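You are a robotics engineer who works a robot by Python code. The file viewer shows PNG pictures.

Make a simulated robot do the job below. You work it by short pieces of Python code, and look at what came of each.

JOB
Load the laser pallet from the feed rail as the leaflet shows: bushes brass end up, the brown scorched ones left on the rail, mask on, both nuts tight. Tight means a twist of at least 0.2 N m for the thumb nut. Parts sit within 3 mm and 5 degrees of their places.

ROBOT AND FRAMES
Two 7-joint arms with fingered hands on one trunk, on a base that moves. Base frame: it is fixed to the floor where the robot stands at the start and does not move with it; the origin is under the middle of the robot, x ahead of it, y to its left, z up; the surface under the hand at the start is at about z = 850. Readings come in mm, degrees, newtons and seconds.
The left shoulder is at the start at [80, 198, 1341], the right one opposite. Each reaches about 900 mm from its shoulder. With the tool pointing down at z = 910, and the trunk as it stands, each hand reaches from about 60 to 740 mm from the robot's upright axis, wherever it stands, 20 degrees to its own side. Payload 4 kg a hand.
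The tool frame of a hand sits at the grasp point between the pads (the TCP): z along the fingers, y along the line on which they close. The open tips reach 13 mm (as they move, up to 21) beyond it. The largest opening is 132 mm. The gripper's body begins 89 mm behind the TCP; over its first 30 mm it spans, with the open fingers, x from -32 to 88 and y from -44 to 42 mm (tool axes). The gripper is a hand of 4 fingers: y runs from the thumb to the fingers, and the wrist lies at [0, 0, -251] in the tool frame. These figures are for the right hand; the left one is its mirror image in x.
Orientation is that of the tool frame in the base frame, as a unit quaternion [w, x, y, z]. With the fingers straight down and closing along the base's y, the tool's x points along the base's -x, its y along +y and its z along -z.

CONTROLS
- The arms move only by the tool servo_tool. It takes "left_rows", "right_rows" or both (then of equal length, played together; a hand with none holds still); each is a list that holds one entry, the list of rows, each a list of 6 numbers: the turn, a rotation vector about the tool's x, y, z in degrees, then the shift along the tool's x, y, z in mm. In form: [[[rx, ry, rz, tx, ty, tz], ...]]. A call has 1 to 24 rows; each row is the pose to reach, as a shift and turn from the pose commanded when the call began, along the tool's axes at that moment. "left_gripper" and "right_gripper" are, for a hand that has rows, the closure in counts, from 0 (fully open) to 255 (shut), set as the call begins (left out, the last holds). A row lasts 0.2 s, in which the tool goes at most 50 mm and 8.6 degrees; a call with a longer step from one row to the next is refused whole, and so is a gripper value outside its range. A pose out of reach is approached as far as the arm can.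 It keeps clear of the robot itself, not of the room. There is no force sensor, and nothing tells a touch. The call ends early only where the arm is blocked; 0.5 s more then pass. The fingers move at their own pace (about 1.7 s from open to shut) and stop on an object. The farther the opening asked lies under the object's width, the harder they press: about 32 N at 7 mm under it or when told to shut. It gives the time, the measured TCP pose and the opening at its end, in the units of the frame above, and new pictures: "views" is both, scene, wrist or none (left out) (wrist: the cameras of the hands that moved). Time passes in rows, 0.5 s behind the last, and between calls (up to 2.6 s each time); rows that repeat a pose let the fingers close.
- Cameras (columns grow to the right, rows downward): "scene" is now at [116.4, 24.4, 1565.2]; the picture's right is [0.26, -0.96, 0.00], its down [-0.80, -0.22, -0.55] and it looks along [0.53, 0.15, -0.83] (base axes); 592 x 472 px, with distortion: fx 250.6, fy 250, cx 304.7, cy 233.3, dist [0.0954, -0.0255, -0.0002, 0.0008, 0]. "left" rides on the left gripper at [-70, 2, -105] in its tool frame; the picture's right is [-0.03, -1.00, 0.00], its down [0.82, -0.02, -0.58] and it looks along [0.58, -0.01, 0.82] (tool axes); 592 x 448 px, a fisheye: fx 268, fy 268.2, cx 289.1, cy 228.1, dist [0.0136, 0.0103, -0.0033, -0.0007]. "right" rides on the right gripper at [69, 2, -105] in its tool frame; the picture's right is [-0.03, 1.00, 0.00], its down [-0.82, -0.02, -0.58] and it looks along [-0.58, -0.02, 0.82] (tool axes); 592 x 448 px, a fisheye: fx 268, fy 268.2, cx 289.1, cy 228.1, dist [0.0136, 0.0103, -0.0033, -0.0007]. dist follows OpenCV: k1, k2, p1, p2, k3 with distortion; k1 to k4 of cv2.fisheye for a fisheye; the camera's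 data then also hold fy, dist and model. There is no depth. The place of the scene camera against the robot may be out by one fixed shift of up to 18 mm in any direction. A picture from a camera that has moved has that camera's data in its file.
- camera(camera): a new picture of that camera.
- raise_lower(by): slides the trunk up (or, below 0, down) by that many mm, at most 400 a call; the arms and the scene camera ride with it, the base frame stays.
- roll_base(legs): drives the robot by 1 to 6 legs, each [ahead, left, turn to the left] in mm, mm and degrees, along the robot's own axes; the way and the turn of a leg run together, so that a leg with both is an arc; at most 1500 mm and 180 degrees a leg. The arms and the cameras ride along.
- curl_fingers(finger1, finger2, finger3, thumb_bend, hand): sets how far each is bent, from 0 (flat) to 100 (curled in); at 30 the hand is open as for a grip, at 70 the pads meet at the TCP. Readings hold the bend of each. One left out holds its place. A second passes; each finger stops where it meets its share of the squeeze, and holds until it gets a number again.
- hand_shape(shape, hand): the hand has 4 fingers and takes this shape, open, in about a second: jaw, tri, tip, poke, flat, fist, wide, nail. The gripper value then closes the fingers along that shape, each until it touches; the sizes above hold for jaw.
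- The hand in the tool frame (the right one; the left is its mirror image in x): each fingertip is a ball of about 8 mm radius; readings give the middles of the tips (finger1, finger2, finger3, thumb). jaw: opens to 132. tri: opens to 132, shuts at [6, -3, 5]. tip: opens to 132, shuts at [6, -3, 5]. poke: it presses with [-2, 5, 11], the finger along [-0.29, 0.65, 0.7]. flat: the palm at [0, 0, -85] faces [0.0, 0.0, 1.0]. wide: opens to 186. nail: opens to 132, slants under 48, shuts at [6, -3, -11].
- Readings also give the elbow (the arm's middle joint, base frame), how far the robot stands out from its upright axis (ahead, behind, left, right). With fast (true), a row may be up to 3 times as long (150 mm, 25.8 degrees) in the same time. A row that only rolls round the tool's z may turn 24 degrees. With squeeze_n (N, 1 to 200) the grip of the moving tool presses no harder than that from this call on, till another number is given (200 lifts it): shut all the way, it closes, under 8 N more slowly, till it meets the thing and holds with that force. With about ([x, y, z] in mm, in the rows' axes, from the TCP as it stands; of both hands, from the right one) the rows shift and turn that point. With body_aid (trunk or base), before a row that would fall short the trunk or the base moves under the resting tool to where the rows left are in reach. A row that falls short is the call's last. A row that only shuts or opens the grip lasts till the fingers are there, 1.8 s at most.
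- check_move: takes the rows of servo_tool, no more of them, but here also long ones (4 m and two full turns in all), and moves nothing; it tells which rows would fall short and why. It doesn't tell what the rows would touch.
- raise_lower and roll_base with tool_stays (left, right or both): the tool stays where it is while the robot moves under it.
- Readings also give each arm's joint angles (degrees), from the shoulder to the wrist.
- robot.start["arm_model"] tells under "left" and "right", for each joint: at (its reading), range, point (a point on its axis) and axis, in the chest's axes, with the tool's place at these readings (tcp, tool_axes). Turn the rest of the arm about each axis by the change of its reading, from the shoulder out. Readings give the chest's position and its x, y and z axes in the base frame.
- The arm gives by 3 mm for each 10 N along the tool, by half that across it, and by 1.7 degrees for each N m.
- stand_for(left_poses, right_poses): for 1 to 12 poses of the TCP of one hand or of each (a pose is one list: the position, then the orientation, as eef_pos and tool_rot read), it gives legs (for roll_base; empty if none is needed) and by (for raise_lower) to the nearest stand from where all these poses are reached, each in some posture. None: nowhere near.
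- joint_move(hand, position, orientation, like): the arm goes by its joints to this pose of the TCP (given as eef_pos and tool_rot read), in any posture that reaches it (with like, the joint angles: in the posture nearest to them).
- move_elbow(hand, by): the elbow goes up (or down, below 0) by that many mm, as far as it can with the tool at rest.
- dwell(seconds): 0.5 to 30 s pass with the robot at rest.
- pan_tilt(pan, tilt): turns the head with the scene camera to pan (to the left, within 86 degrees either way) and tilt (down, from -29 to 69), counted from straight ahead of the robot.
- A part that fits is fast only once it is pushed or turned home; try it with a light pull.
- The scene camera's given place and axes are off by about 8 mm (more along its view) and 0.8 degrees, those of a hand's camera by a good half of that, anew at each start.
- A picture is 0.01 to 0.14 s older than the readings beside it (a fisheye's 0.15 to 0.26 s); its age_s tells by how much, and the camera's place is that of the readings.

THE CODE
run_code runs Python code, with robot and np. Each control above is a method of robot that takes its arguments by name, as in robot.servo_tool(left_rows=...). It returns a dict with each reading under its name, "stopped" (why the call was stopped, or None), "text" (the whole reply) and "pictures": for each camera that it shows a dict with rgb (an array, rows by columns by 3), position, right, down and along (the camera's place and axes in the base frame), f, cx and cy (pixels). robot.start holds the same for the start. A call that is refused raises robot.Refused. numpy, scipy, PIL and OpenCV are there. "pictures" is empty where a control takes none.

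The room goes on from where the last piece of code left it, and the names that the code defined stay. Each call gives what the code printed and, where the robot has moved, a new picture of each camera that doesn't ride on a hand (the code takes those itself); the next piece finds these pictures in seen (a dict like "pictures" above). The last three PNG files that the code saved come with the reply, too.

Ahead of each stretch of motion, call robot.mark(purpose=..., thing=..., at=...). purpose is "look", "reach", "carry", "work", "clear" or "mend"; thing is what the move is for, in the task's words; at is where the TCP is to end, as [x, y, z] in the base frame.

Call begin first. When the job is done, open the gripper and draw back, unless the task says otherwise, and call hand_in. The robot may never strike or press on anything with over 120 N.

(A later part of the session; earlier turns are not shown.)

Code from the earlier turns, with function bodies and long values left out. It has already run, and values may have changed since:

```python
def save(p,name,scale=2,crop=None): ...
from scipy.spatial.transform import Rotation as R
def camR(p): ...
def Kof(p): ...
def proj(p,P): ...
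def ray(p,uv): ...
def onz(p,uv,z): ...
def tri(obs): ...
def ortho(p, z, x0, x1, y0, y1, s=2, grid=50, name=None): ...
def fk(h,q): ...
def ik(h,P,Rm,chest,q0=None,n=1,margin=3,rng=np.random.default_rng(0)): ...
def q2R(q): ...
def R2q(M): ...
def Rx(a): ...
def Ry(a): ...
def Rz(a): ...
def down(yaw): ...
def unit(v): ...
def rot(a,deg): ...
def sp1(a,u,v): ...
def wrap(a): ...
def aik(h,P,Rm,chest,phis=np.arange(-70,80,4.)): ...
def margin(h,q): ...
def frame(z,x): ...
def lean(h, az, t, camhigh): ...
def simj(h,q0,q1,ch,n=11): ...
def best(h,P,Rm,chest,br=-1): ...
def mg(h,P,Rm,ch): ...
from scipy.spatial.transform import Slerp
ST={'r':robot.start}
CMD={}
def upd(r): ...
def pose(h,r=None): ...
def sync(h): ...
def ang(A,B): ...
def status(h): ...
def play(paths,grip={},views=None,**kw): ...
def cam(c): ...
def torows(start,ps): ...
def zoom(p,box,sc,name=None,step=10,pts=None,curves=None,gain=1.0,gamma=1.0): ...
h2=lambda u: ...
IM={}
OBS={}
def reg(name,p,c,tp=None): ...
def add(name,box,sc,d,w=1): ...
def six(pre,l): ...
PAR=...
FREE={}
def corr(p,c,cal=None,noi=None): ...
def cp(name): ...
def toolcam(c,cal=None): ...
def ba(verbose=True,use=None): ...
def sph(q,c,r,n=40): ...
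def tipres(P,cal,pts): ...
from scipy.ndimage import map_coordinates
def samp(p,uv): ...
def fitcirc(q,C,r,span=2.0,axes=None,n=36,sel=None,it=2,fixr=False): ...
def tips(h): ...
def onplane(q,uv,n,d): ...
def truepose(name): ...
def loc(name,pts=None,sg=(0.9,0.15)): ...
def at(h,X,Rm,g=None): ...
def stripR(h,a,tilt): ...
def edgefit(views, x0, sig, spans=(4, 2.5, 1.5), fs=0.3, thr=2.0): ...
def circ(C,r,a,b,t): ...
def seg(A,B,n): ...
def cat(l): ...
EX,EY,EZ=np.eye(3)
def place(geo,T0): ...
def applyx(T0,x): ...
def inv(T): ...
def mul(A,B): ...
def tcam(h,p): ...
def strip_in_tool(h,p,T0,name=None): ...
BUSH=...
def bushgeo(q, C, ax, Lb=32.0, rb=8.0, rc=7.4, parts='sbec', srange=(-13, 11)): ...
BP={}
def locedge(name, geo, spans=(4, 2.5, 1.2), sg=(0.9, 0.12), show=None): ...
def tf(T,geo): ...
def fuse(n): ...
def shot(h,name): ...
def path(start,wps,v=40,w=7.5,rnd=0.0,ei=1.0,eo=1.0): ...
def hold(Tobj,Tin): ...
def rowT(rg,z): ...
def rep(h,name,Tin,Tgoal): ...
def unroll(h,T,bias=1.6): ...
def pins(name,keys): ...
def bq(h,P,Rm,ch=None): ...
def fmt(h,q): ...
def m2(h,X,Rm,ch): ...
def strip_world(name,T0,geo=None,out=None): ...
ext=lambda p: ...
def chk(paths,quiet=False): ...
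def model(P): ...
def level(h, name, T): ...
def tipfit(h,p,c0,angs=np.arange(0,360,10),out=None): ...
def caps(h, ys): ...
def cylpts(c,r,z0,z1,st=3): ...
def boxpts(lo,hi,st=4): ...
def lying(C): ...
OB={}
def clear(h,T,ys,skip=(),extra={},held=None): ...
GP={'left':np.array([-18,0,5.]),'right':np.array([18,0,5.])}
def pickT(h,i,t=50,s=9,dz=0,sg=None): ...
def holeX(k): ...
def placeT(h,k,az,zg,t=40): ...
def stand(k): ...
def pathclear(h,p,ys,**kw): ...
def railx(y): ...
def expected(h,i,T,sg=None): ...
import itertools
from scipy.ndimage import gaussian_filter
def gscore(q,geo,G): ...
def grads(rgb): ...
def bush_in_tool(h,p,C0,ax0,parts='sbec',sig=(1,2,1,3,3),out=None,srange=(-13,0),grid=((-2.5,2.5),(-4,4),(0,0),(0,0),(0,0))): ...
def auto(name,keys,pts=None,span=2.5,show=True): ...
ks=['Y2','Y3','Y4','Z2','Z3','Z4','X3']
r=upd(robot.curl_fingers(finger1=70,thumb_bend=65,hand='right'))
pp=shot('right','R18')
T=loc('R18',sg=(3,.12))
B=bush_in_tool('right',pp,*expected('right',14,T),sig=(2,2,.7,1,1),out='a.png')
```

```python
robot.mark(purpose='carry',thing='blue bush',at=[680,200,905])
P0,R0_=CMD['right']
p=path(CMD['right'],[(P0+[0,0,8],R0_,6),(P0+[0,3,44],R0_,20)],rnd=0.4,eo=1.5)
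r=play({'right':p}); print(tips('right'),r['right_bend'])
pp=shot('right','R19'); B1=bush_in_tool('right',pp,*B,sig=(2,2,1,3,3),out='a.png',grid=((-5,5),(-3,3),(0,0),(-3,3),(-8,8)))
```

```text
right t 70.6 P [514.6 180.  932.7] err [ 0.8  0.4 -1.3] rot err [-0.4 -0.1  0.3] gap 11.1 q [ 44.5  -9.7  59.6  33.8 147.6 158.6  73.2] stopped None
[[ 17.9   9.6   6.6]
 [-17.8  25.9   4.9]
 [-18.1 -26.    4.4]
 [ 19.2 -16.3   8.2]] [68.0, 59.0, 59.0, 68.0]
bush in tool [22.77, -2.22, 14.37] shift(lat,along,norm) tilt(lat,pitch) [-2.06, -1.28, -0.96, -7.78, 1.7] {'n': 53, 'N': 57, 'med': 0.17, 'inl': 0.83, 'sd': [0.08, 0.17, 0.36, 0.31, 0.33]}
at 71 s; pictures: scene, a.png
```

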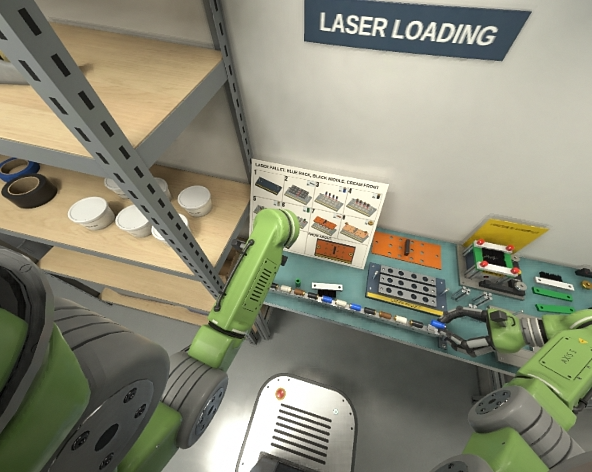

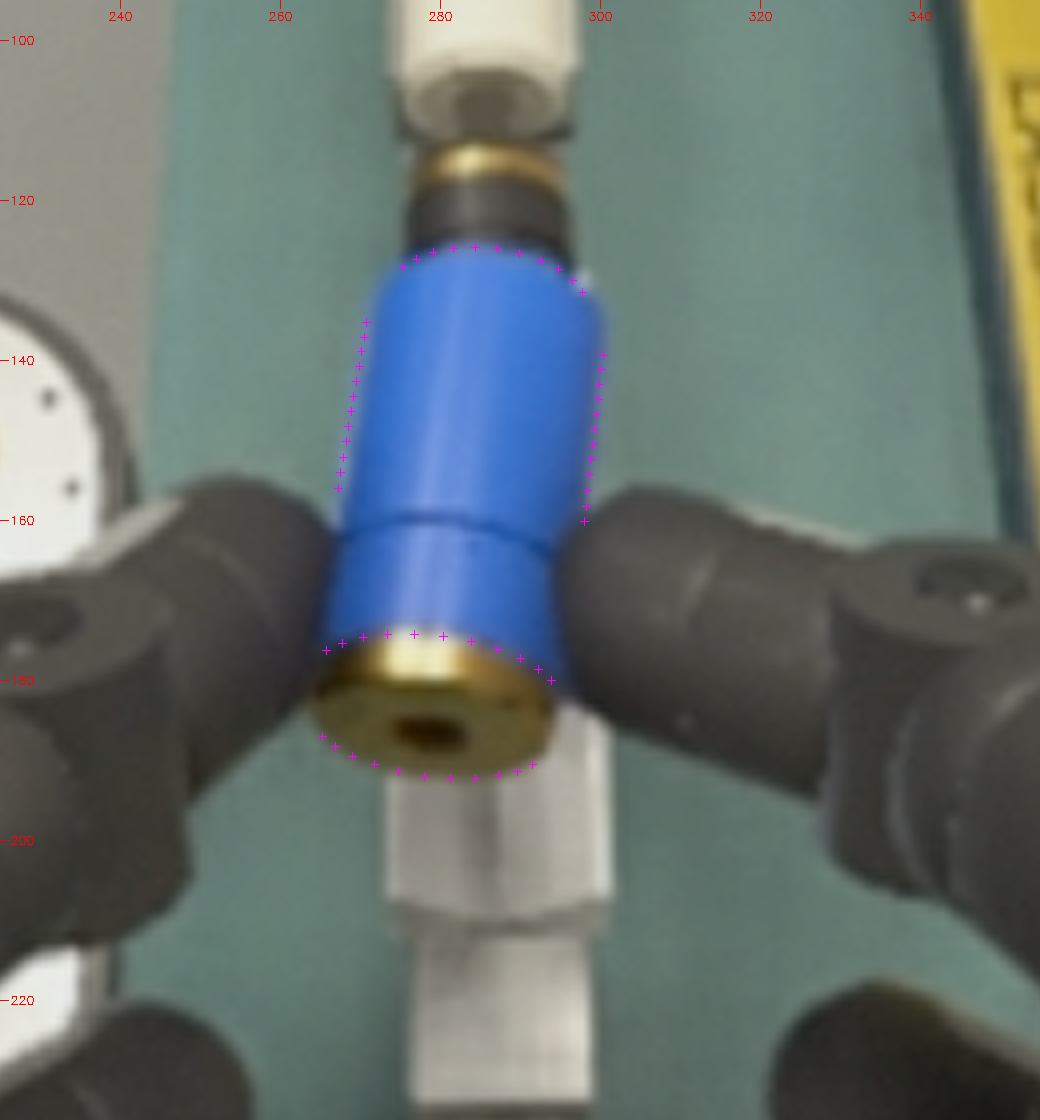

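```python
def uprightR(h,B,az,t=41):
    R0_=lean(h,az,t,False); a=R0_@B[1]; v=np.cross(a,EZ); th=np.arctan2(np.linalg.norm(v),a@EZ)
    return R.from_rotvec(unit(v)*th).as_matrix()@R0_
def bushT(h,B,k,Rm,zb,d=(0,0)): return (holeX(k)+[d[0],d[1],zb+16]-Rm@B[0],Rm)
def slerp(A,B_,t): return Slerp([0,1],R.from_matrix([A,B_]))(t).as_matrix()
def qs(h,p,ch=None):
    ch=np.array(ST['r']['chest position']); o=[bq(h,T[0],T[1],ch) for T in p]
    print('margins',[-1 if q is None else int(margin(h,q)) for q in o],'q5',[None if q is None else int(q[4]) for q in o][::3],'q7',[None if q is None else int(q[6]) for q in o][::3])
def carry(h,B,k,az,zb=884,mid=None):
    Rm=uprightR(h,B,az); goal=bushT(h,B,k,Rm,zb); P0,R0_=CMD[h]; G0=P0+R0_@GP[h]; G1=goal[0]+Rm@GP[h]
    w=[]
    for t,f,z in ((0.3,0.25,955),(0.6,0.6,957),(0.88,0.93,942)):
        Rt=slerp(R0_,Rm,t); X=G0*(1-f)+G1*f; X[2]=z; w.append(at(h,X,Rt))
    w+=[(goal[0]+[0,0,9],Rm,16),goal+(8,)]
    p=path(CMD[h],w,v=35,w=8,rnd=0.8,eo=2.2); return p+[p[-1]],Rm
del OB['b14']
p,Rm=carry('right',B1,'X1',120); qs('right',p); pathclear('right',p,[13,26,26,16])
if chk({'right':p}):
    r=play({'right':p}); print(tips('right'),r['right_bend'])
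    pp=shot('right','R20'); B2=bush_in_tool('right',pp,*B1,sig=(2,2,1,3,3),out='a.png',grid=((-2,2),(-2,2),(0,0),(-3,3),(-4,4)))
    auto('R20',[a+b for a in 'XYZ' for b in '1234']); zoom(pp,(100,0,480,300),4,'b.png',20,gamma=0.8,pts=proj(cp('R20'),[model(PAR)[k] for k in OBS['R20']]))
```

```text
margins [10, 12, 16, 17, 20, 24, 29, 33, 36, 41, 44, 49, 53, 51, 49, 49, 49] q5 [150, 146, 134, 120, 107, 106] q7 [77, 89, 97, 107, 117, 120]
least clearance (18.4, 'block153', 'f32') row 0 of 17
17 rows: every row is in reach
right t 74.0 P [684.2 205.8 924.8] err [ 1.   2.4 -0.4] rot err [-0.3  0.   0.3] gap 10.8 q [ -9.8  -5.5  41.3  57.6 107.7 102.7 125.3] stopped None
[[ 17.9   9.6   6.6]
 [-17.8  25.9   4.9]
 [-18.1 -26.    4.4]
 [ 19.2 -16.3   8.2]] [68.0, 59.0, 59.0, 68.0]
bush in tool [22.44, -2.09, 14.0] shift(lat,along,norm) tilt(lat,pitch) [0.57, 0.47, 0.1, 2.4, 0.72] {'n': 54, 'N': 57, 'med': 0.21, 'inl': 0.87, 'sd': [0.09, 0.18, 0.35, 0.3, 0.37]}
X1 [-0.1, 0.6] 16.8 0.11 ; X2 [-0.2, 0.3] 16.8 0.1 ; X3 [-0.2, -0.1] 16.8 0.05 ; X4 [-0.4, -0.5] 17.1 0.08 ; Y1 [0.2, 0.5] 16.7 0.07 ; Y2 [0.2, 0.2] 16.7 0.06 ; Y3 [0.1, -0.3] 16.7 0.17 BAD; Y4 [1.4, 1.3] 17.4 0.35 BAD; Z1 [0.6, 0.4] 16.7 0.06 ; Z2 [0.6, 0.1] 17.0 0.05 ; Z3 [-0.5, -0.6] 17.5 0.29 BAD; Z4 [0.5, -3.2] 15.8 0.43 BAD;
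at 74 s; pictures: scene, a.png, b.png
```

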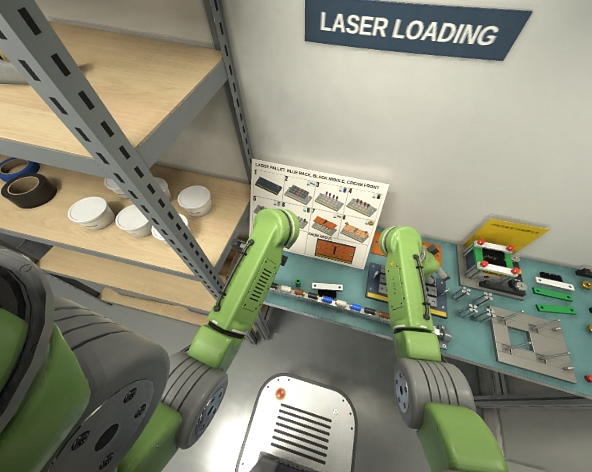

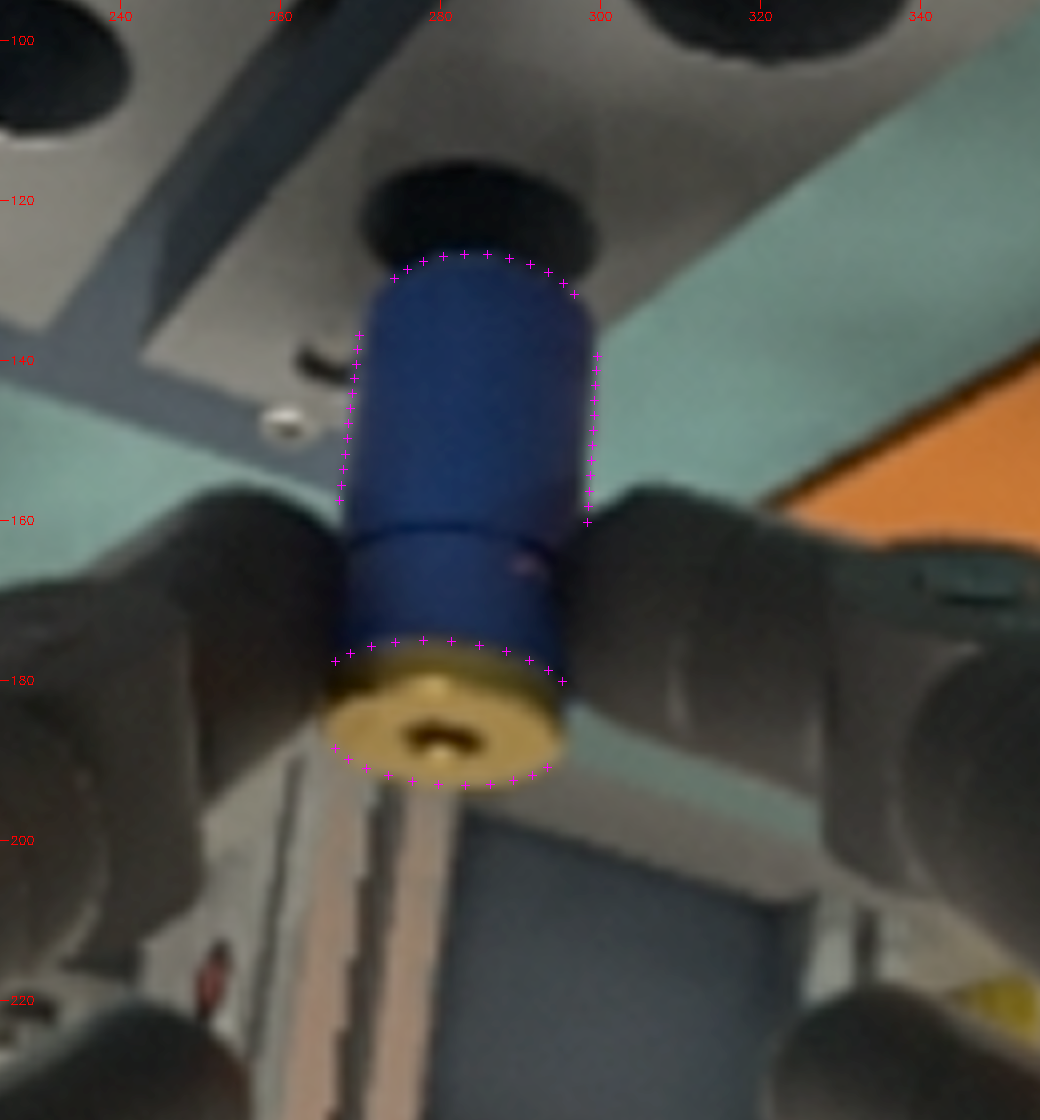

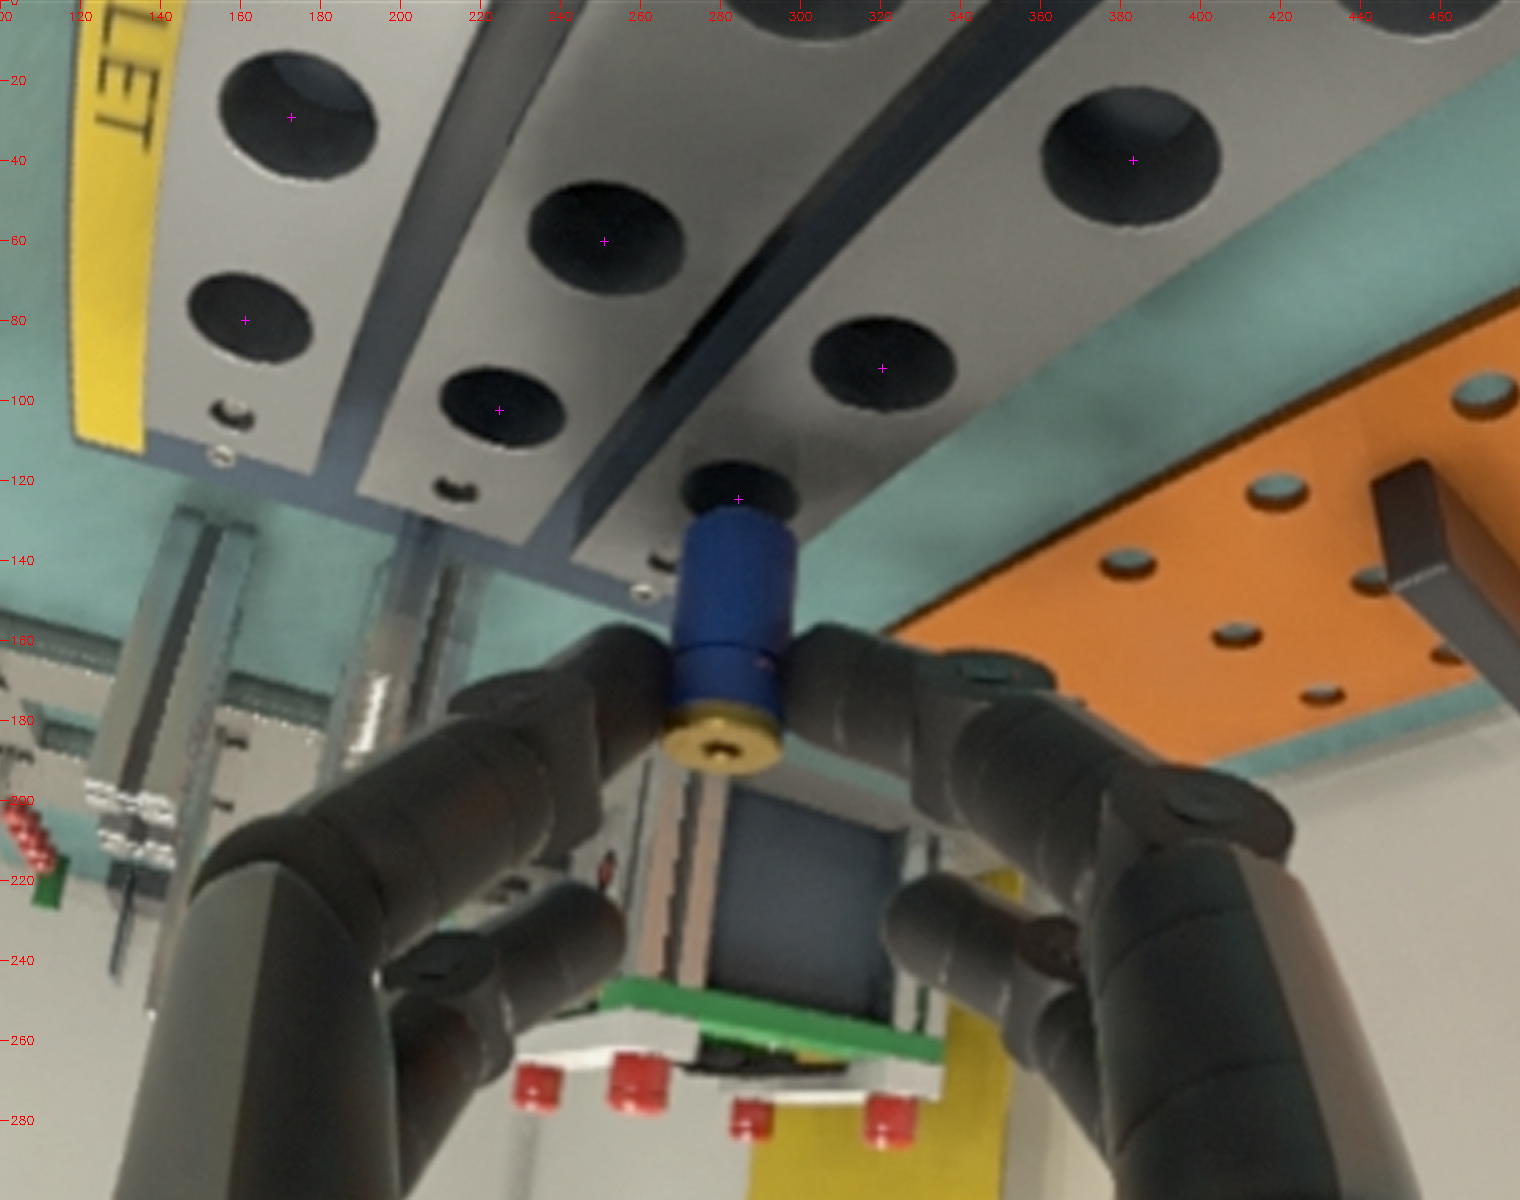

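```python
def pinchmid(h): t=tips(h); return (t[0]+t[3])/2
def blend(h,B,f=0.4):
    C,ax=B; m=pinchmid(h); e3=unit(np.cross(ax,EY)); d=(m-C)@e3; s_=(m-C)@ax
    print('pinch at %.1f along, %.2f off the axis'%(s_,d)); return C+e3*d*f,ax
def bushrep(h,name,B,k):
    P,Rm=truepose(name); C=P+Rm@B[0]; a=Rm@B[1]; b=C-16*a
    print('bush foot',b,'off',(b-holeX(k))[:2].round(2).tolist(),'tilt',np.degrees(a[:2]).round(1).tolist(),'true-cmd',(P-CMD[h][0]).round(1).tolist())
    return b,a
def retilt(Rm,B):
    a=Rm@B[1]; v=np.cross(a,EZ); return R.from_rotvec(unit(v)*np.arctan2(np.linalg.norm(v),a@EZ)).as_matrix()@Rm
def insert(h,name,B,k,zb=865):
    CMD[h]=truepose(name); Rm=retilt(CMD[h][1],B)
    p=path(CMD[h],[bushT(h,B,k,Rm,880.5)+(3.5,),bushT(h,B,k,Rm,zb)+(5,)],w=3,rnd=0.3,eo=1.5); p+=[p[-1]]
    pathclear(h,p[-1:],[20,26,26,20]); return play({h:p})
OBS['R20']={k:v for k,v in OBS['R20'].items() if k in ('X2','X3','Y1','Y2','Z1','Z2')}
loc('R20'); B3=blend('right',B2); bushrep('right','R20',B3,'X1')
r=insert('right','R20',B3,'X1'); print(tips('right'))
pp=shot('right','R21'); B4=bush_in_tool('right',pp,*B2,sig=(2,2,1,3,3),parts='bc',out='a.png',grid=((-1,1),(-2,2),(0,0),(0,0),(0,0)))
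auto('R21',['X2','X3','Y1','Y2','Z1','Z2'],show=False); loc('R21',sg=(2,.15)); bushrep('right','R21',B4,'X1')
```

```text
loc R20 [-0.44, 0.47, 0.88, 0.05, -0.05, -0.06] rms 0.09
pinch at 7.7 along, 1.20 off the axis
bush foot [674.3 209.6 884.4] off [0.09, 1.96] tilt [1.6, 2.0] true-cmd [0.6, 2.1, -0.1]
least clearance (4.6, 'stripX', 'f12') row 0 of 1
right t 75.7 P [681.3 201.3 906.8] err [-1.2 -0.9  1. ] rot err [-0.2  0.  -0. ] gap 10.8 q [ -8.6  -6.2  39.1  58.9 111.2  98.1 128.8] stopped None
[[ 17.9   9.6   6.6]
 [-17.8  25.9   4.9]
 [-18.1 -26.    4.4]
 [ 19.2 -16.3   8.2]]
bush in tool [22.37, -2.06, 14.01] shift(lat,along,norm) tilt(lat,pitch) [-0.06, 0.04, -0.14, -0.65, -0.51] {'n': 20, 'N': 22, 'med': 0.2, 'inl': 0.95, 'sd': [0.16, 0.4, 0.93, 0.86, 0.63]}
loc R21 [0.51, 0.72, 0.24, -0.03, -0.03, 0.02] rms 0.09
bush foot [674.1 206.4 865.9] off [-0.07, -1.24] tilt [-0.3, -0.6] true-cmd [-0.5, -0.9, 0.9]
at 76 s; pictures: scene, a.png
```

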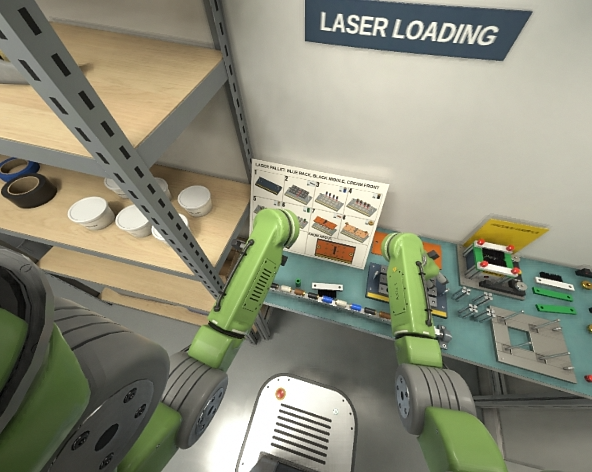

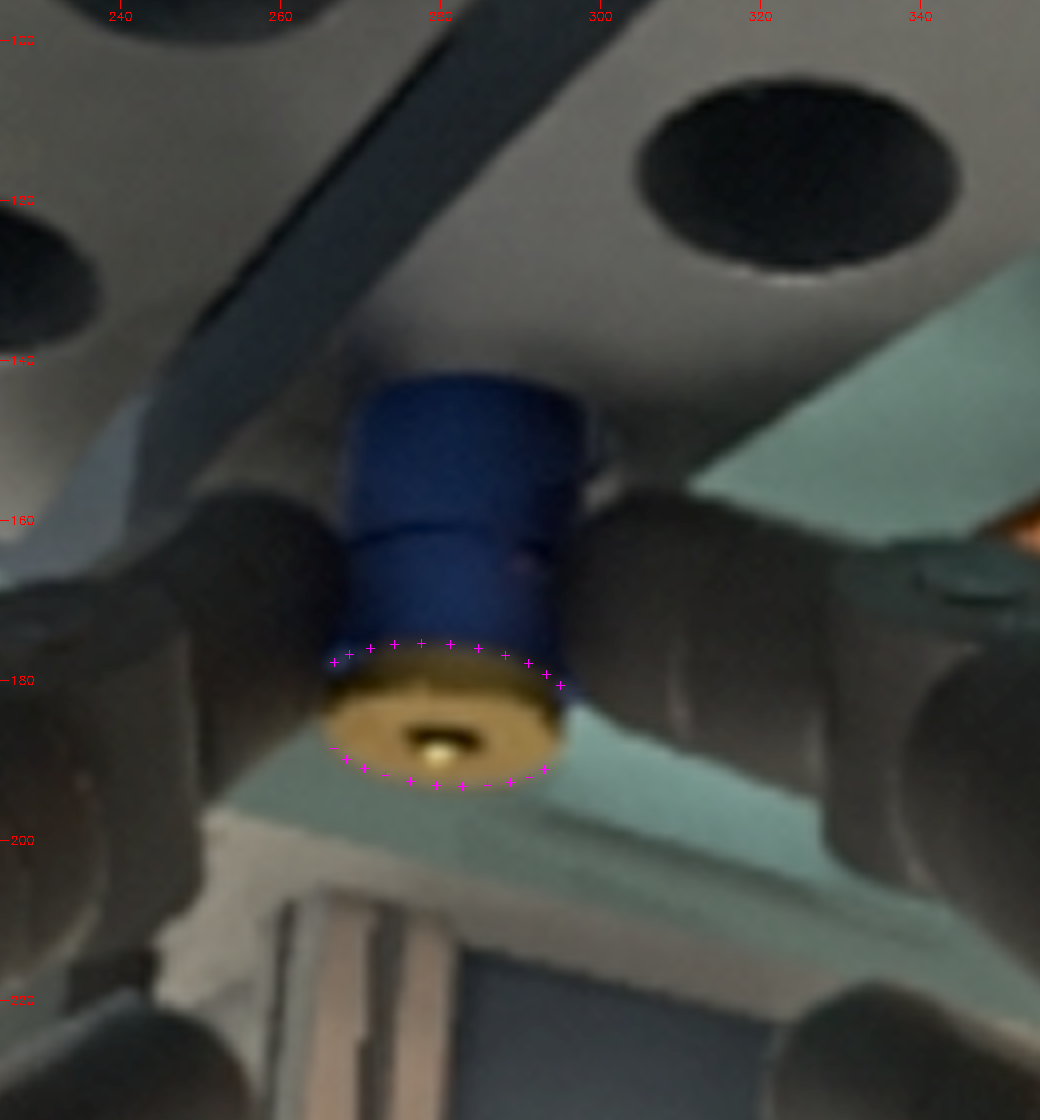

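```python
def jrot(h,goalT,ts):
    ch=np.array(ST['r']['chest position']); qa=bq(h,*CMD[h],ch); qa=np.array(ST['r'][h+'_joint angles']) if qa is None else qa; qb=bq(h,*goalT,ch)
    Ra_,Rb_=fk(h,qa)[1],fk(h,qb)[1]; Ea=CMD[h][1]@Ra_.T; Eb=goalT[1]@Rb_.T; out=[]
    for t in ts:
        U,_,Vt=np.linalg.svd(slerp(Ea,Eb,t)@fk(h,qa+(qb-qa)*t)[1]); out.append(U@Vt)
    return out
def to_pick(h,i,t=49,s=9.5,up=30,wait=True,dz=34,zmid=965,sg=None):
    P0,R0_=CMD[h]; goal=pickT(h,i,t,s,dz,sg); G0=P0+R0_@GP[h]+[0,0,up]; G1=goal[0]+goal[1]@GP[h]
    ts=(0.2,0.4,0.6,0.8); w=[(P0+[0,0,up],R0_,15)] if up else []
    for tt,Rt in zip(ts,jrot(h,goal,ts)):
        X=G0*(1-tt*1.1)+G1*tt*1.1; X[2]=zmid; w.append(at(h,X,Rt))
    w+=[(goal[0]+[0,0,18],goal[1],25),goal+(10,)]
    p=path(CMD[h],w,v=38,w=8.3,rnd=0.8,eo=2.2); return ([CMD[h]] if wait else [])+p+[p[-1]]
GP={'left':np.array([-18,0,6.5]),'right':np.array([18,0,6.5])}
OB['X1']=stand('X1')
p=to_pick('right',9); qs('right',p); pathclear('right',p[2:],[23]*4)
print([clear('right',T,[23]*4) for T in p[:4]]); print(np.array([T[0] for T in p])[::2]); print(pose('left')[0])
chk({'right':p})
```

```text
margins [45, 45, 49, 55, 51, 48, 42, 40, 36, 34, 32, 30, 27, 27, 23, 22, 19, 17, 14, 13, 10, 11, 8, 11, 12, 13, 13] q5 [110, 106, 100, 95, 89, 87, 86, 82, 86] q7 [126, 115, 90, 68, 45, 27, 8, -15, -15]
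least clearance (8.1, 'b8', 'f32') row 23 of 25
[(4.0, 'X1', 'th2'), (5.0, 'X1', 'th2'), (15.2, 'X1', 'th2'), (25.1, 'X1', 'f12')]
[[682.5 202.2 905.8]
 [682.2 202.7 927.7]
 [672.5 221.3 951.1]
 [658.7 247.7 971.6]
 [643.2 274.8 975.5]
 [626.7 302.3 972.2]
 [608.  330.  968.6]
 [588.4 357.8 964.8]
 [566.6 385.2 961.6]
 [545.  411.2 958. ]
 [528.6 427.6 950. ]
 [516.5 439.2 939. ]
 [515.7 439.9 925.3]
 [515.7 439.9 924.7]]
[520.4 697.3 975.8]
27 rows: right hand would fall short: row 17, 18, 19, 20, 21, 22, 23, 24 (row 17: the arm would meet the other arm; short by 18.0 mm and 8.0 degrees; no clear posture reaches the last pose from here; it does with the base 100.0 mm ahead and 0.0 to the left; it does with the tool turned by [11.0, 7.0, -8.0] degrees about the base axes; with body_aid the robot looks for a place from which the rows are in reach)
at 76 s; pictures: scene
```

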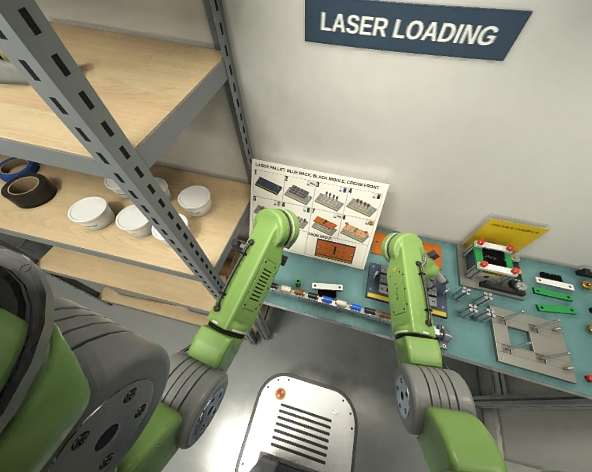

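```python
sync('left')
for Tp in ((np.array([660,720,1240.]),lean('left',180,50,False)),(np.array([680,730,1300.]),lean('left',180,58,False))):
    ts=(0.25,0.5,0.75); P0=CMD['left'][0]
    pl=path(CMD['left'],[(P0*(1-t)+Tp[0]*t+[-10,0,15],Rt) for t,Rt in zip(ts,jrot('left',Tp,ts))]+[Tp],v=40,w=8.3,rnd=1.2)
    qs('left',pl); pathclear('left',pl,[28]*4); ok=chk({'left':pl,'right':p})
    if ok: break
```

```text
margins [21, 18, 19, 19, 17, 17, 18, 19, 21, 22, 24, 26, 25, 20, 19] q5 [111, 113, 117, 126, 138] q7 [-48, -34, -19, 2, 29]
least clearance (50.1, 'post', 'wr1') row 14 of 15
27 rows: every row is in reach
at 76 s; pictures: scene
```

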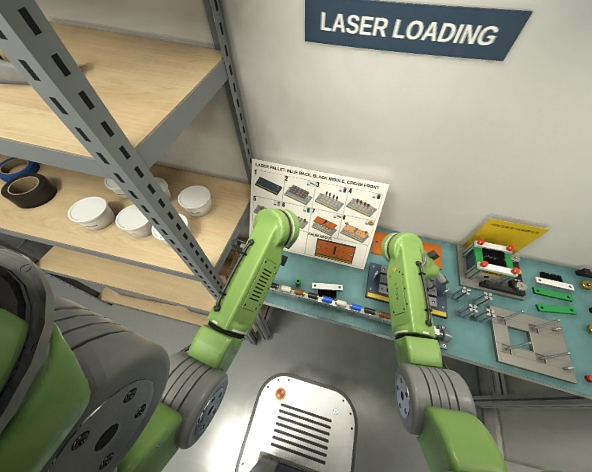

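```python
robot.mark(purpose='clear',thing='blue bush',at=list(p[3][0]))
r=play({'right':p[:4],'left':[CMD['left']]+pl[:3]},grip={'right':198})
pp=shot('right','R22'); zoom(pp,(150,20,430,260),4,'a.png',20,gamma=0.8)
robot.mark(purpose='reach',thing='blue bush',at=list(pickT('right',9,49)[0]))
r=play({'right':p[4:],'left':pl[3:]}); print(tips('right'))
pp=shot('right','R23')
def bush_on_rail(h,name,i,out=None,sg=None):
    # where the bush lies, seen from the hand; its height is taken as known
    T=truepose(name); C0,ax=expected(h,i,T,sg)
    C,a=bush_in_tool(h,IM[name]['p'],C0,ax,sig=(2,2,.4,.2,.2),srange=(-13,11),grid=((-3,3),(-4,4),(0,0),(0,0),(0,0)))
    d=T[0]+T[1]@C-BP[i]; print('bush offset',d.round(2).tolist(),'true-cmd',(T[0]-CMD[h][0]).round(1).tolist())
    if out: q=tcam(h,IM[name]['p']); zoom(q,(190,100,390,280),6,out,20,pts=proj(q,bushgeo(q,C,a)[0]),gamma=0.8)
    return d
d=bush_on_rail('right','R23',9,'b.png')
```

```text
right t 78.0 P [680.8 208.4 941. ] err [ 1.9 -0.6  0.7] rot err [-0.   0.2 -0.2] gap 30.5 q [ -9.6  -8.3  44.4  60.6 108.4 105.3 119. ] stopped None
left t 78.0 P [ 539.2  701.8 1030.1] err [ 1.3  0.5 -2.3] rot err [ 0.1 -0.2  0.2] gap 40.7 q [ -5.2 -44.4  77.6  82.9 114.5 139.9 -36.6] stopped None
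right t 83.2 P [515.8 438.3 924.6] err [ 0.1 -1.6 -0.1] rot err [-0.1  0.  -0.1] gap 30.4 q [-48.2   0.9  62.2  13.   86.3 148.9 -15. ] stopped None
left t 83.2 P [ 657.9  719.9 1241.2] err [-2.1 -0.1  1.2] rot err [ 0.3 -0.1 -0.2] gap 40.7 q [  8.  -17.1  57.5 113.3 138.7 130.6  38.6] stopped None
[[ 18.4  22.7   5.7]
 [-18.1  22.7   4.8]
 [-17.4 -22.4   4.2]
 [ 18.6 -23.2   4.9]]
bush in tool [-1.36, -1.35, 37.15] shift(lat,along,norm) tilt(lat,pitch) [-1.21, -2.95, -1.1, -0.07, -0.08] {'n': 55, 'N': 57, 'med': 0.26, 'inl': 0.93, 'sd': [0.07, 0.22, 0.5, 0.18, 0.2]}
bush offset [1.18, -2.96, -1.09] true-cmd [-0.0, -2.0, -0.4]
at 83 s; pictures: scene, a.png, b.png
```

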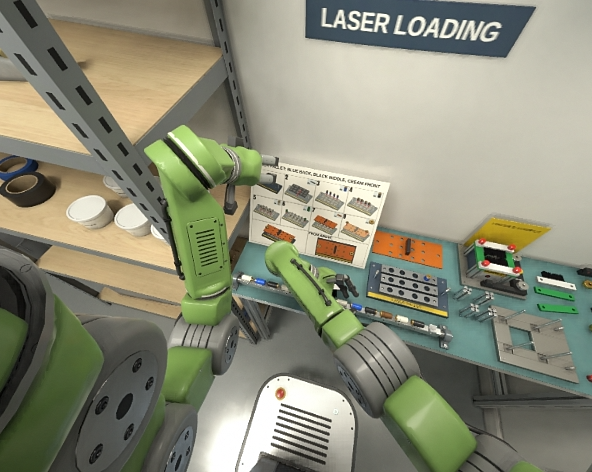

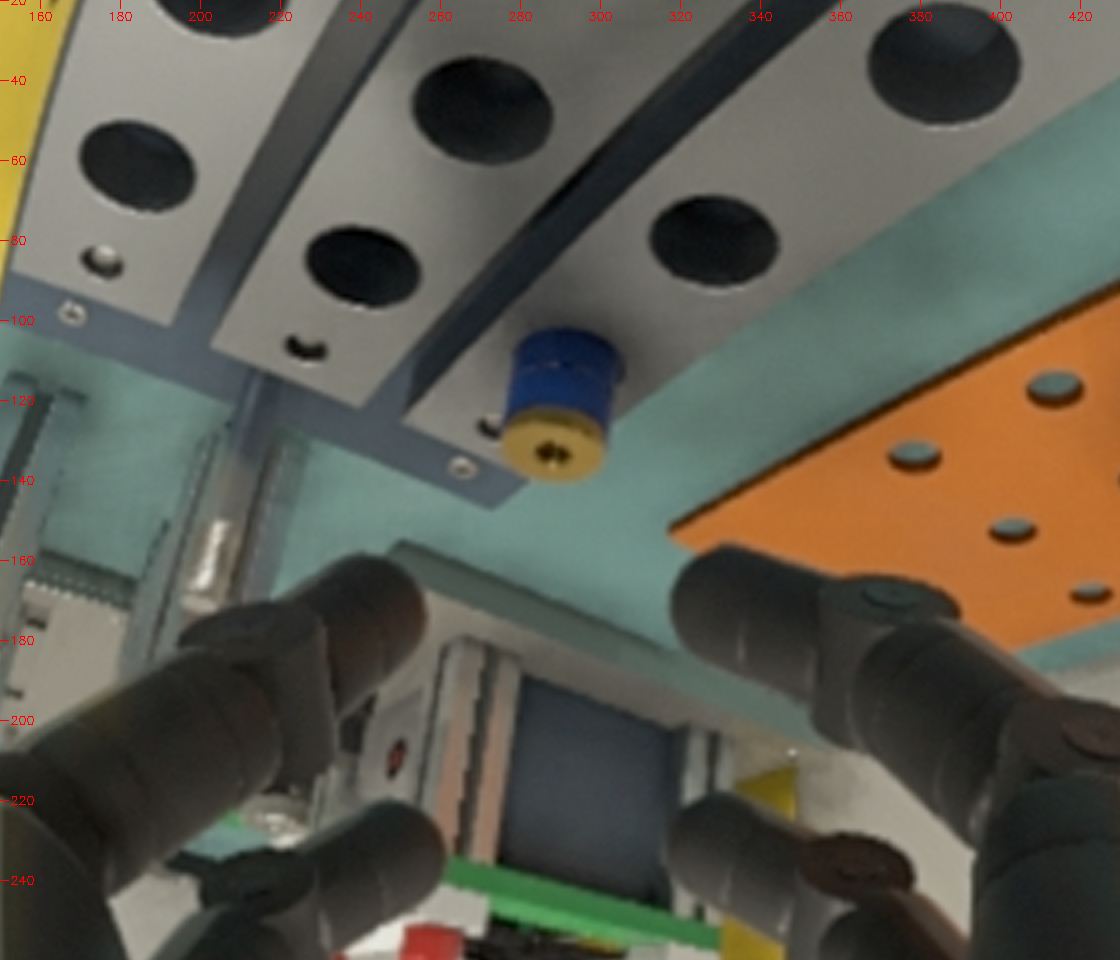

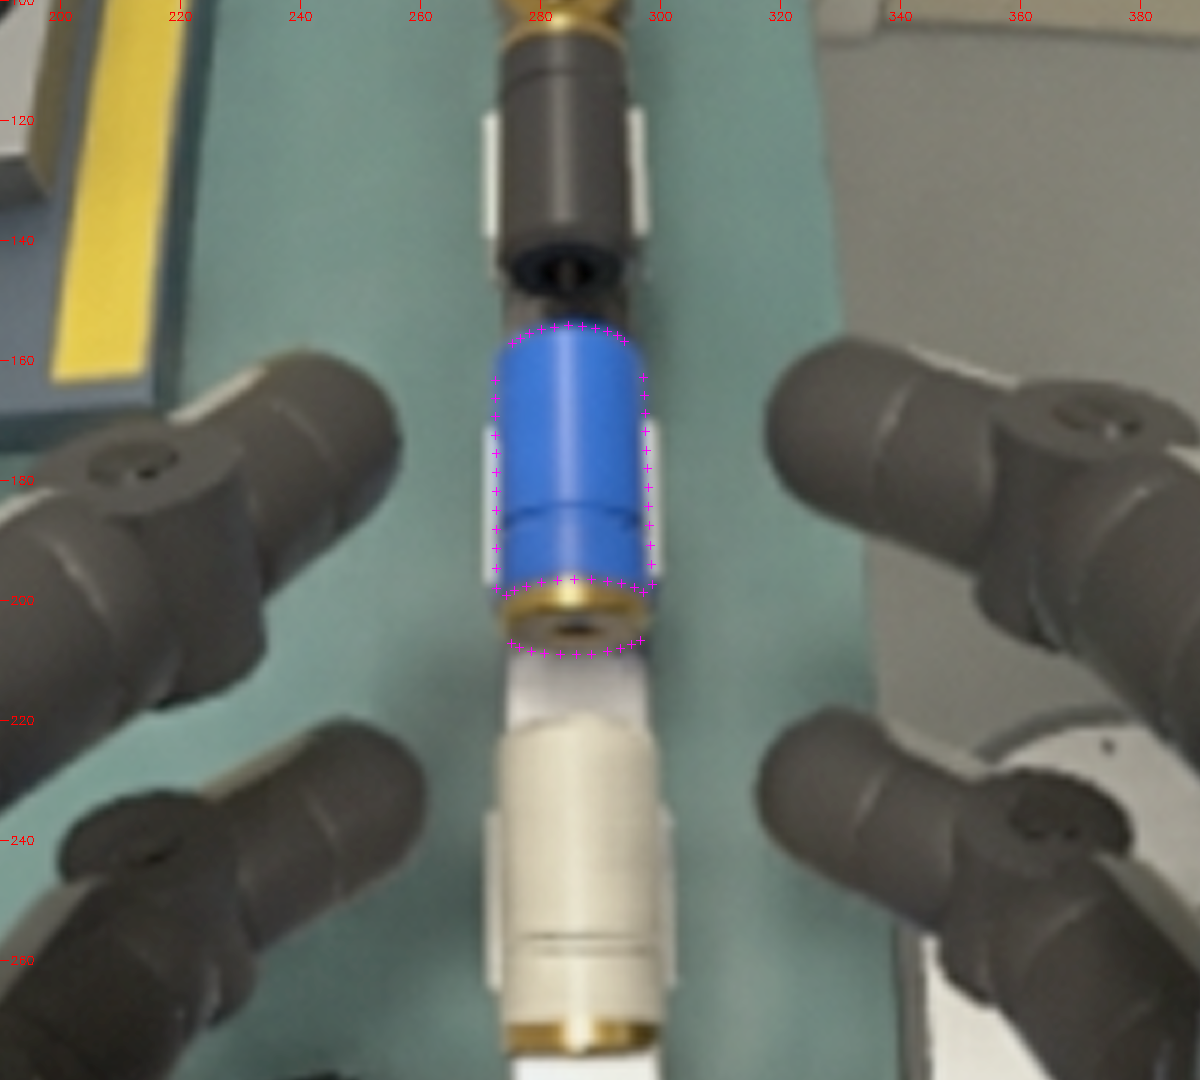

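```python
def grab(h,name,i,d,t=49,s=9.5,sg=None,sq=10,lift=44):
    CMD[h]=truepose(name); sgn=sg or BUSH[i][1]; off=np.array([d[0],d[1]-sgn*d[2]*0.27,0])
    a=pickT(h,i,t,s,13,sg); b=pickT(h,i,t,s,0,sg)
    p=path(CMD[h],[(a[0]+off,a[1],13),(b[0]+off,b[1],7)],rnd=0.4,eo=1.6)
    play({h:p},squeeze_n=sq)
    r=upd(robot.curl_fingers(finger1=70,thumb_bend=65,hand=h)); print(tips(h)[[0,3]].tolist(),r[h+'_bend'],r[h+'_finger_gap'])
    B=bush_in_tool(h,cam(h),*expected(h,i,(b[0],b[1]),sg),sig=(2,2,.7,1,1),grid=((-3,3),(-3,3),(0,0),(0,0),(0,0)))
    return B
def liftout(h,B,thing,at_,out='a.png',dz=44):
    robot.mark(purpose='carry',thing=thing,at=[float(v) for v in at_])
    P0,R0_=CMD[h]; p=path(CMD[h],[(P0+[0,0,8],R0_,7),(P0+[0,0,dz],R0_,22)],rnd=0.4,eo=1)
    r=play({h:p}); print(tips(h)[[0,3]].tolist(),r[h+'_finger_gap'])
    return bush_in_tool(h,cam(h),*B,sig=(2,2,1,3,3),out=out,grid=((-4,4),(-2,2),(0,0),(-9,9),(-4,4)))
B=grab('right','R23',9,d); B1=liftout('right',B,'blue bush',[681,236,905]); del OB['b9']
```

```text
right t 84.7 P [515.8 437.7 890.8] err [-1.1  0.5  0.1] rot err [-0.1  0.  -0.1] gap 30.4 q [-48.    5.3  50.5  17.5  90.9 143.6  -9.4] stopped None
[[17.9, 15.6, 7.3], [18.7, -15.5, 4.7]] [65.0, 61.0, 61.0, 65.0] 16.4
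bush in tool [22.99, 0.13, 13.78] shift(lat,along,norm) tilt(lat,pitch) [0.25, 0.73, -1.07, 0.24, -0.41] {'n': 57, 'N': 57, 'med': 0.2, 'inl': 1.0, 'sd': [0.07, 0.19, 0.37, 0.27, 0.35]}
right t 87.1 P [516.2 439.2 934.5] err [-0.7  2.  -0.2] rot err [ 0. -0.  0.] gap 13.8 q [-48.    0.   64.9  12.1  84.6 150.4 -17. ] stopped None
[[18.2, 12.8, 6.3], [17.8, -16.1, 5.8]] 13.8
bush in tool [18.67, -1.16, 18.5] shift(lat,along,norm) tilt(lat,pitch) [-1.15, -0.7, -6.05, 0.91, 2.06] {'n': 48, 'N': 57, 'med': 0.27, 'inl': 0.75, 'sd': [0.09, 0.3, 0.59, 0.35, 0.54]}
at 87 s; pictures: scene, a.png
```

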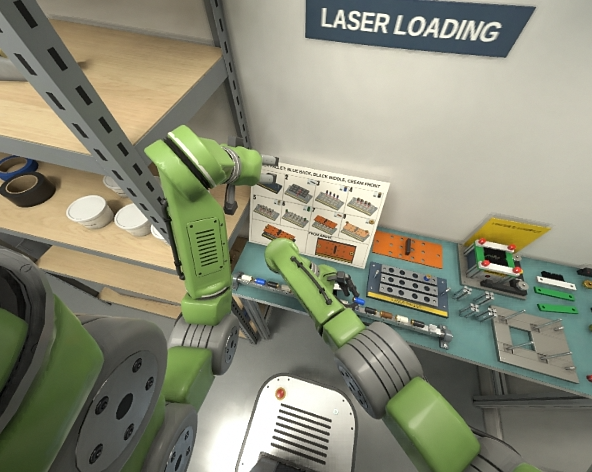

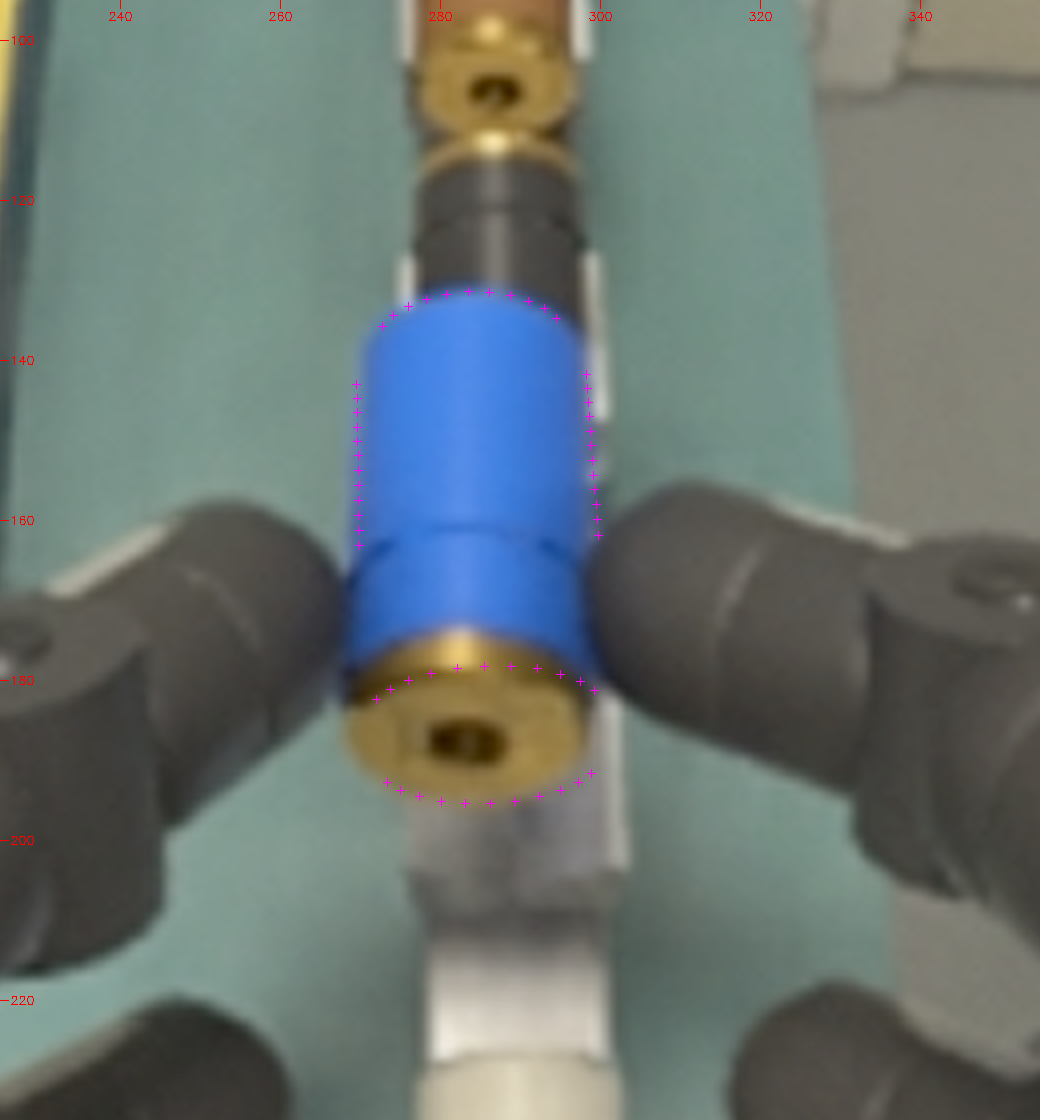

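```python
def bushgeo(q,C,ax,Lb=32.,rb=8.,rc=7.4,parts='sbec',srange=(-13,11)):
    ax=unit(ax); v=q['position']-C; vp=v-ax*(v@ax); D=np.linalg.norm(vp); e1=vp/D; e2=np.cross(ax,e1); th=np.degrees(np.arccos(rb/D)); o=[]
    hl=Lb/2; front=np.linspace(-62,62,11); back=np.linspace(112,248,11); top=v@ax>hl+12
    if 's' in parts:
        for sg in (1,-1):
            n=e1*np.cos(np.radians(th))+sg*e2*np.sin(np.radians(th)); o.append(seg(C+ax*srange[0]+n*(rb-.1),C+ax*srange[1]+n*(rb-.1),12))
    if 'c' in parts: o.append(circ(C+ax*(hl-3),rb-.3,e1,e2,front))
    if 'b' in parts: o.append(circ(C+ax*hl,rc-.1,e1,e2,np.linspace(90,270,13) if top else front))
    if 'h' in parts: o.append(circ(C+ax*hl,2.6,e1,e2,np.arange(0,360,36)))
    if 'e' in parts:
        steep=abs(v@ax)/D>0.75 and top
        o.append(circ(C-ax*(hl-(1.3 if steep else 0)),rb-(0.1 if steep else 1.2),e1,e2,back if -v@ax>hl+12 else front))
    return cat(o)
def bush_held(h,p,B,out=None,parts='sbech',lat=(-9,9),pit=(-24,24),al=(-3,3)):
    # the axis is kept near the middle of the two fingertips
    q=tcam(h,p); ax0=unit(B[1]); e2=unit(EY-ax0*(ax0@EY)); e3=np.cross(ax0,e2); m=pinchmid(h); s0=(m-B[0])@ax0
    def get(x):
        ax=unit(ax0+np.tan(np.radians(x[3]))*e2+np.tan(np.radians(x[4]))*e3); return m+x[0]*e2+x[2]*e3-ax*(s0-x[1]),ax
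    fn=lambda x:bushgeo(q,*get(x),parts=parts,srange=(-13,0)); G=grads(p['rgb']); sc=lambda x:gscore(q,fn(np.array(x,float)),G)
    c=sorted(itertools.product(np.arange(-1,1.1,.7),np.arange(al[0],al[1]+.1,.75),[0],np.arange(lat[0],lat[1]+.1,3),np.arange(pit[0],pit[1]+.1,4)),key=sc)[-4:]
    res=[edgefit([(q,fn)],np.array(x0,float),(1.5,2,.45,3,4),spans=(1.8,1.2)) for x0 in c]
    x,info=max(res,key=lambda a:sc(a[0])); C,ax=get(x); T=lean(h,0,0,True)
    print('held bush',C.round(1).tolist(),'pinch at %.1f'%(s0-x[1]),'x',x.round(2).tolist(),'angle to tool z %.1f lat %.1f'%(np.degrees(np.arctan2(abs(ax[0]),-ax[2])),np.degrees(np.arcsin(ax[1]))),info)
    if out: zoom(p,(225,95,355,235),8,out,20,pts=proj(q,fn(x)[0]),gamma=0.8)
    return C,ax
pp=cam('right'); B1=bush_held('right',pp,B,'a.png')
```

```text
held bush [20.5, -1.5, 14.9] pinch at 8.5 x [-0.08, 0.6, -2.41, -2.02, 10.63] angle to tool z 30.8 lat -1.7 {'n': 67, 'N': 69, 'med': 0.18, 'inl': 0.93, 'sd': [0.05, 0.19, 0.34, 0.2, 0.33]}
at 87 s; pictures: a.png
```

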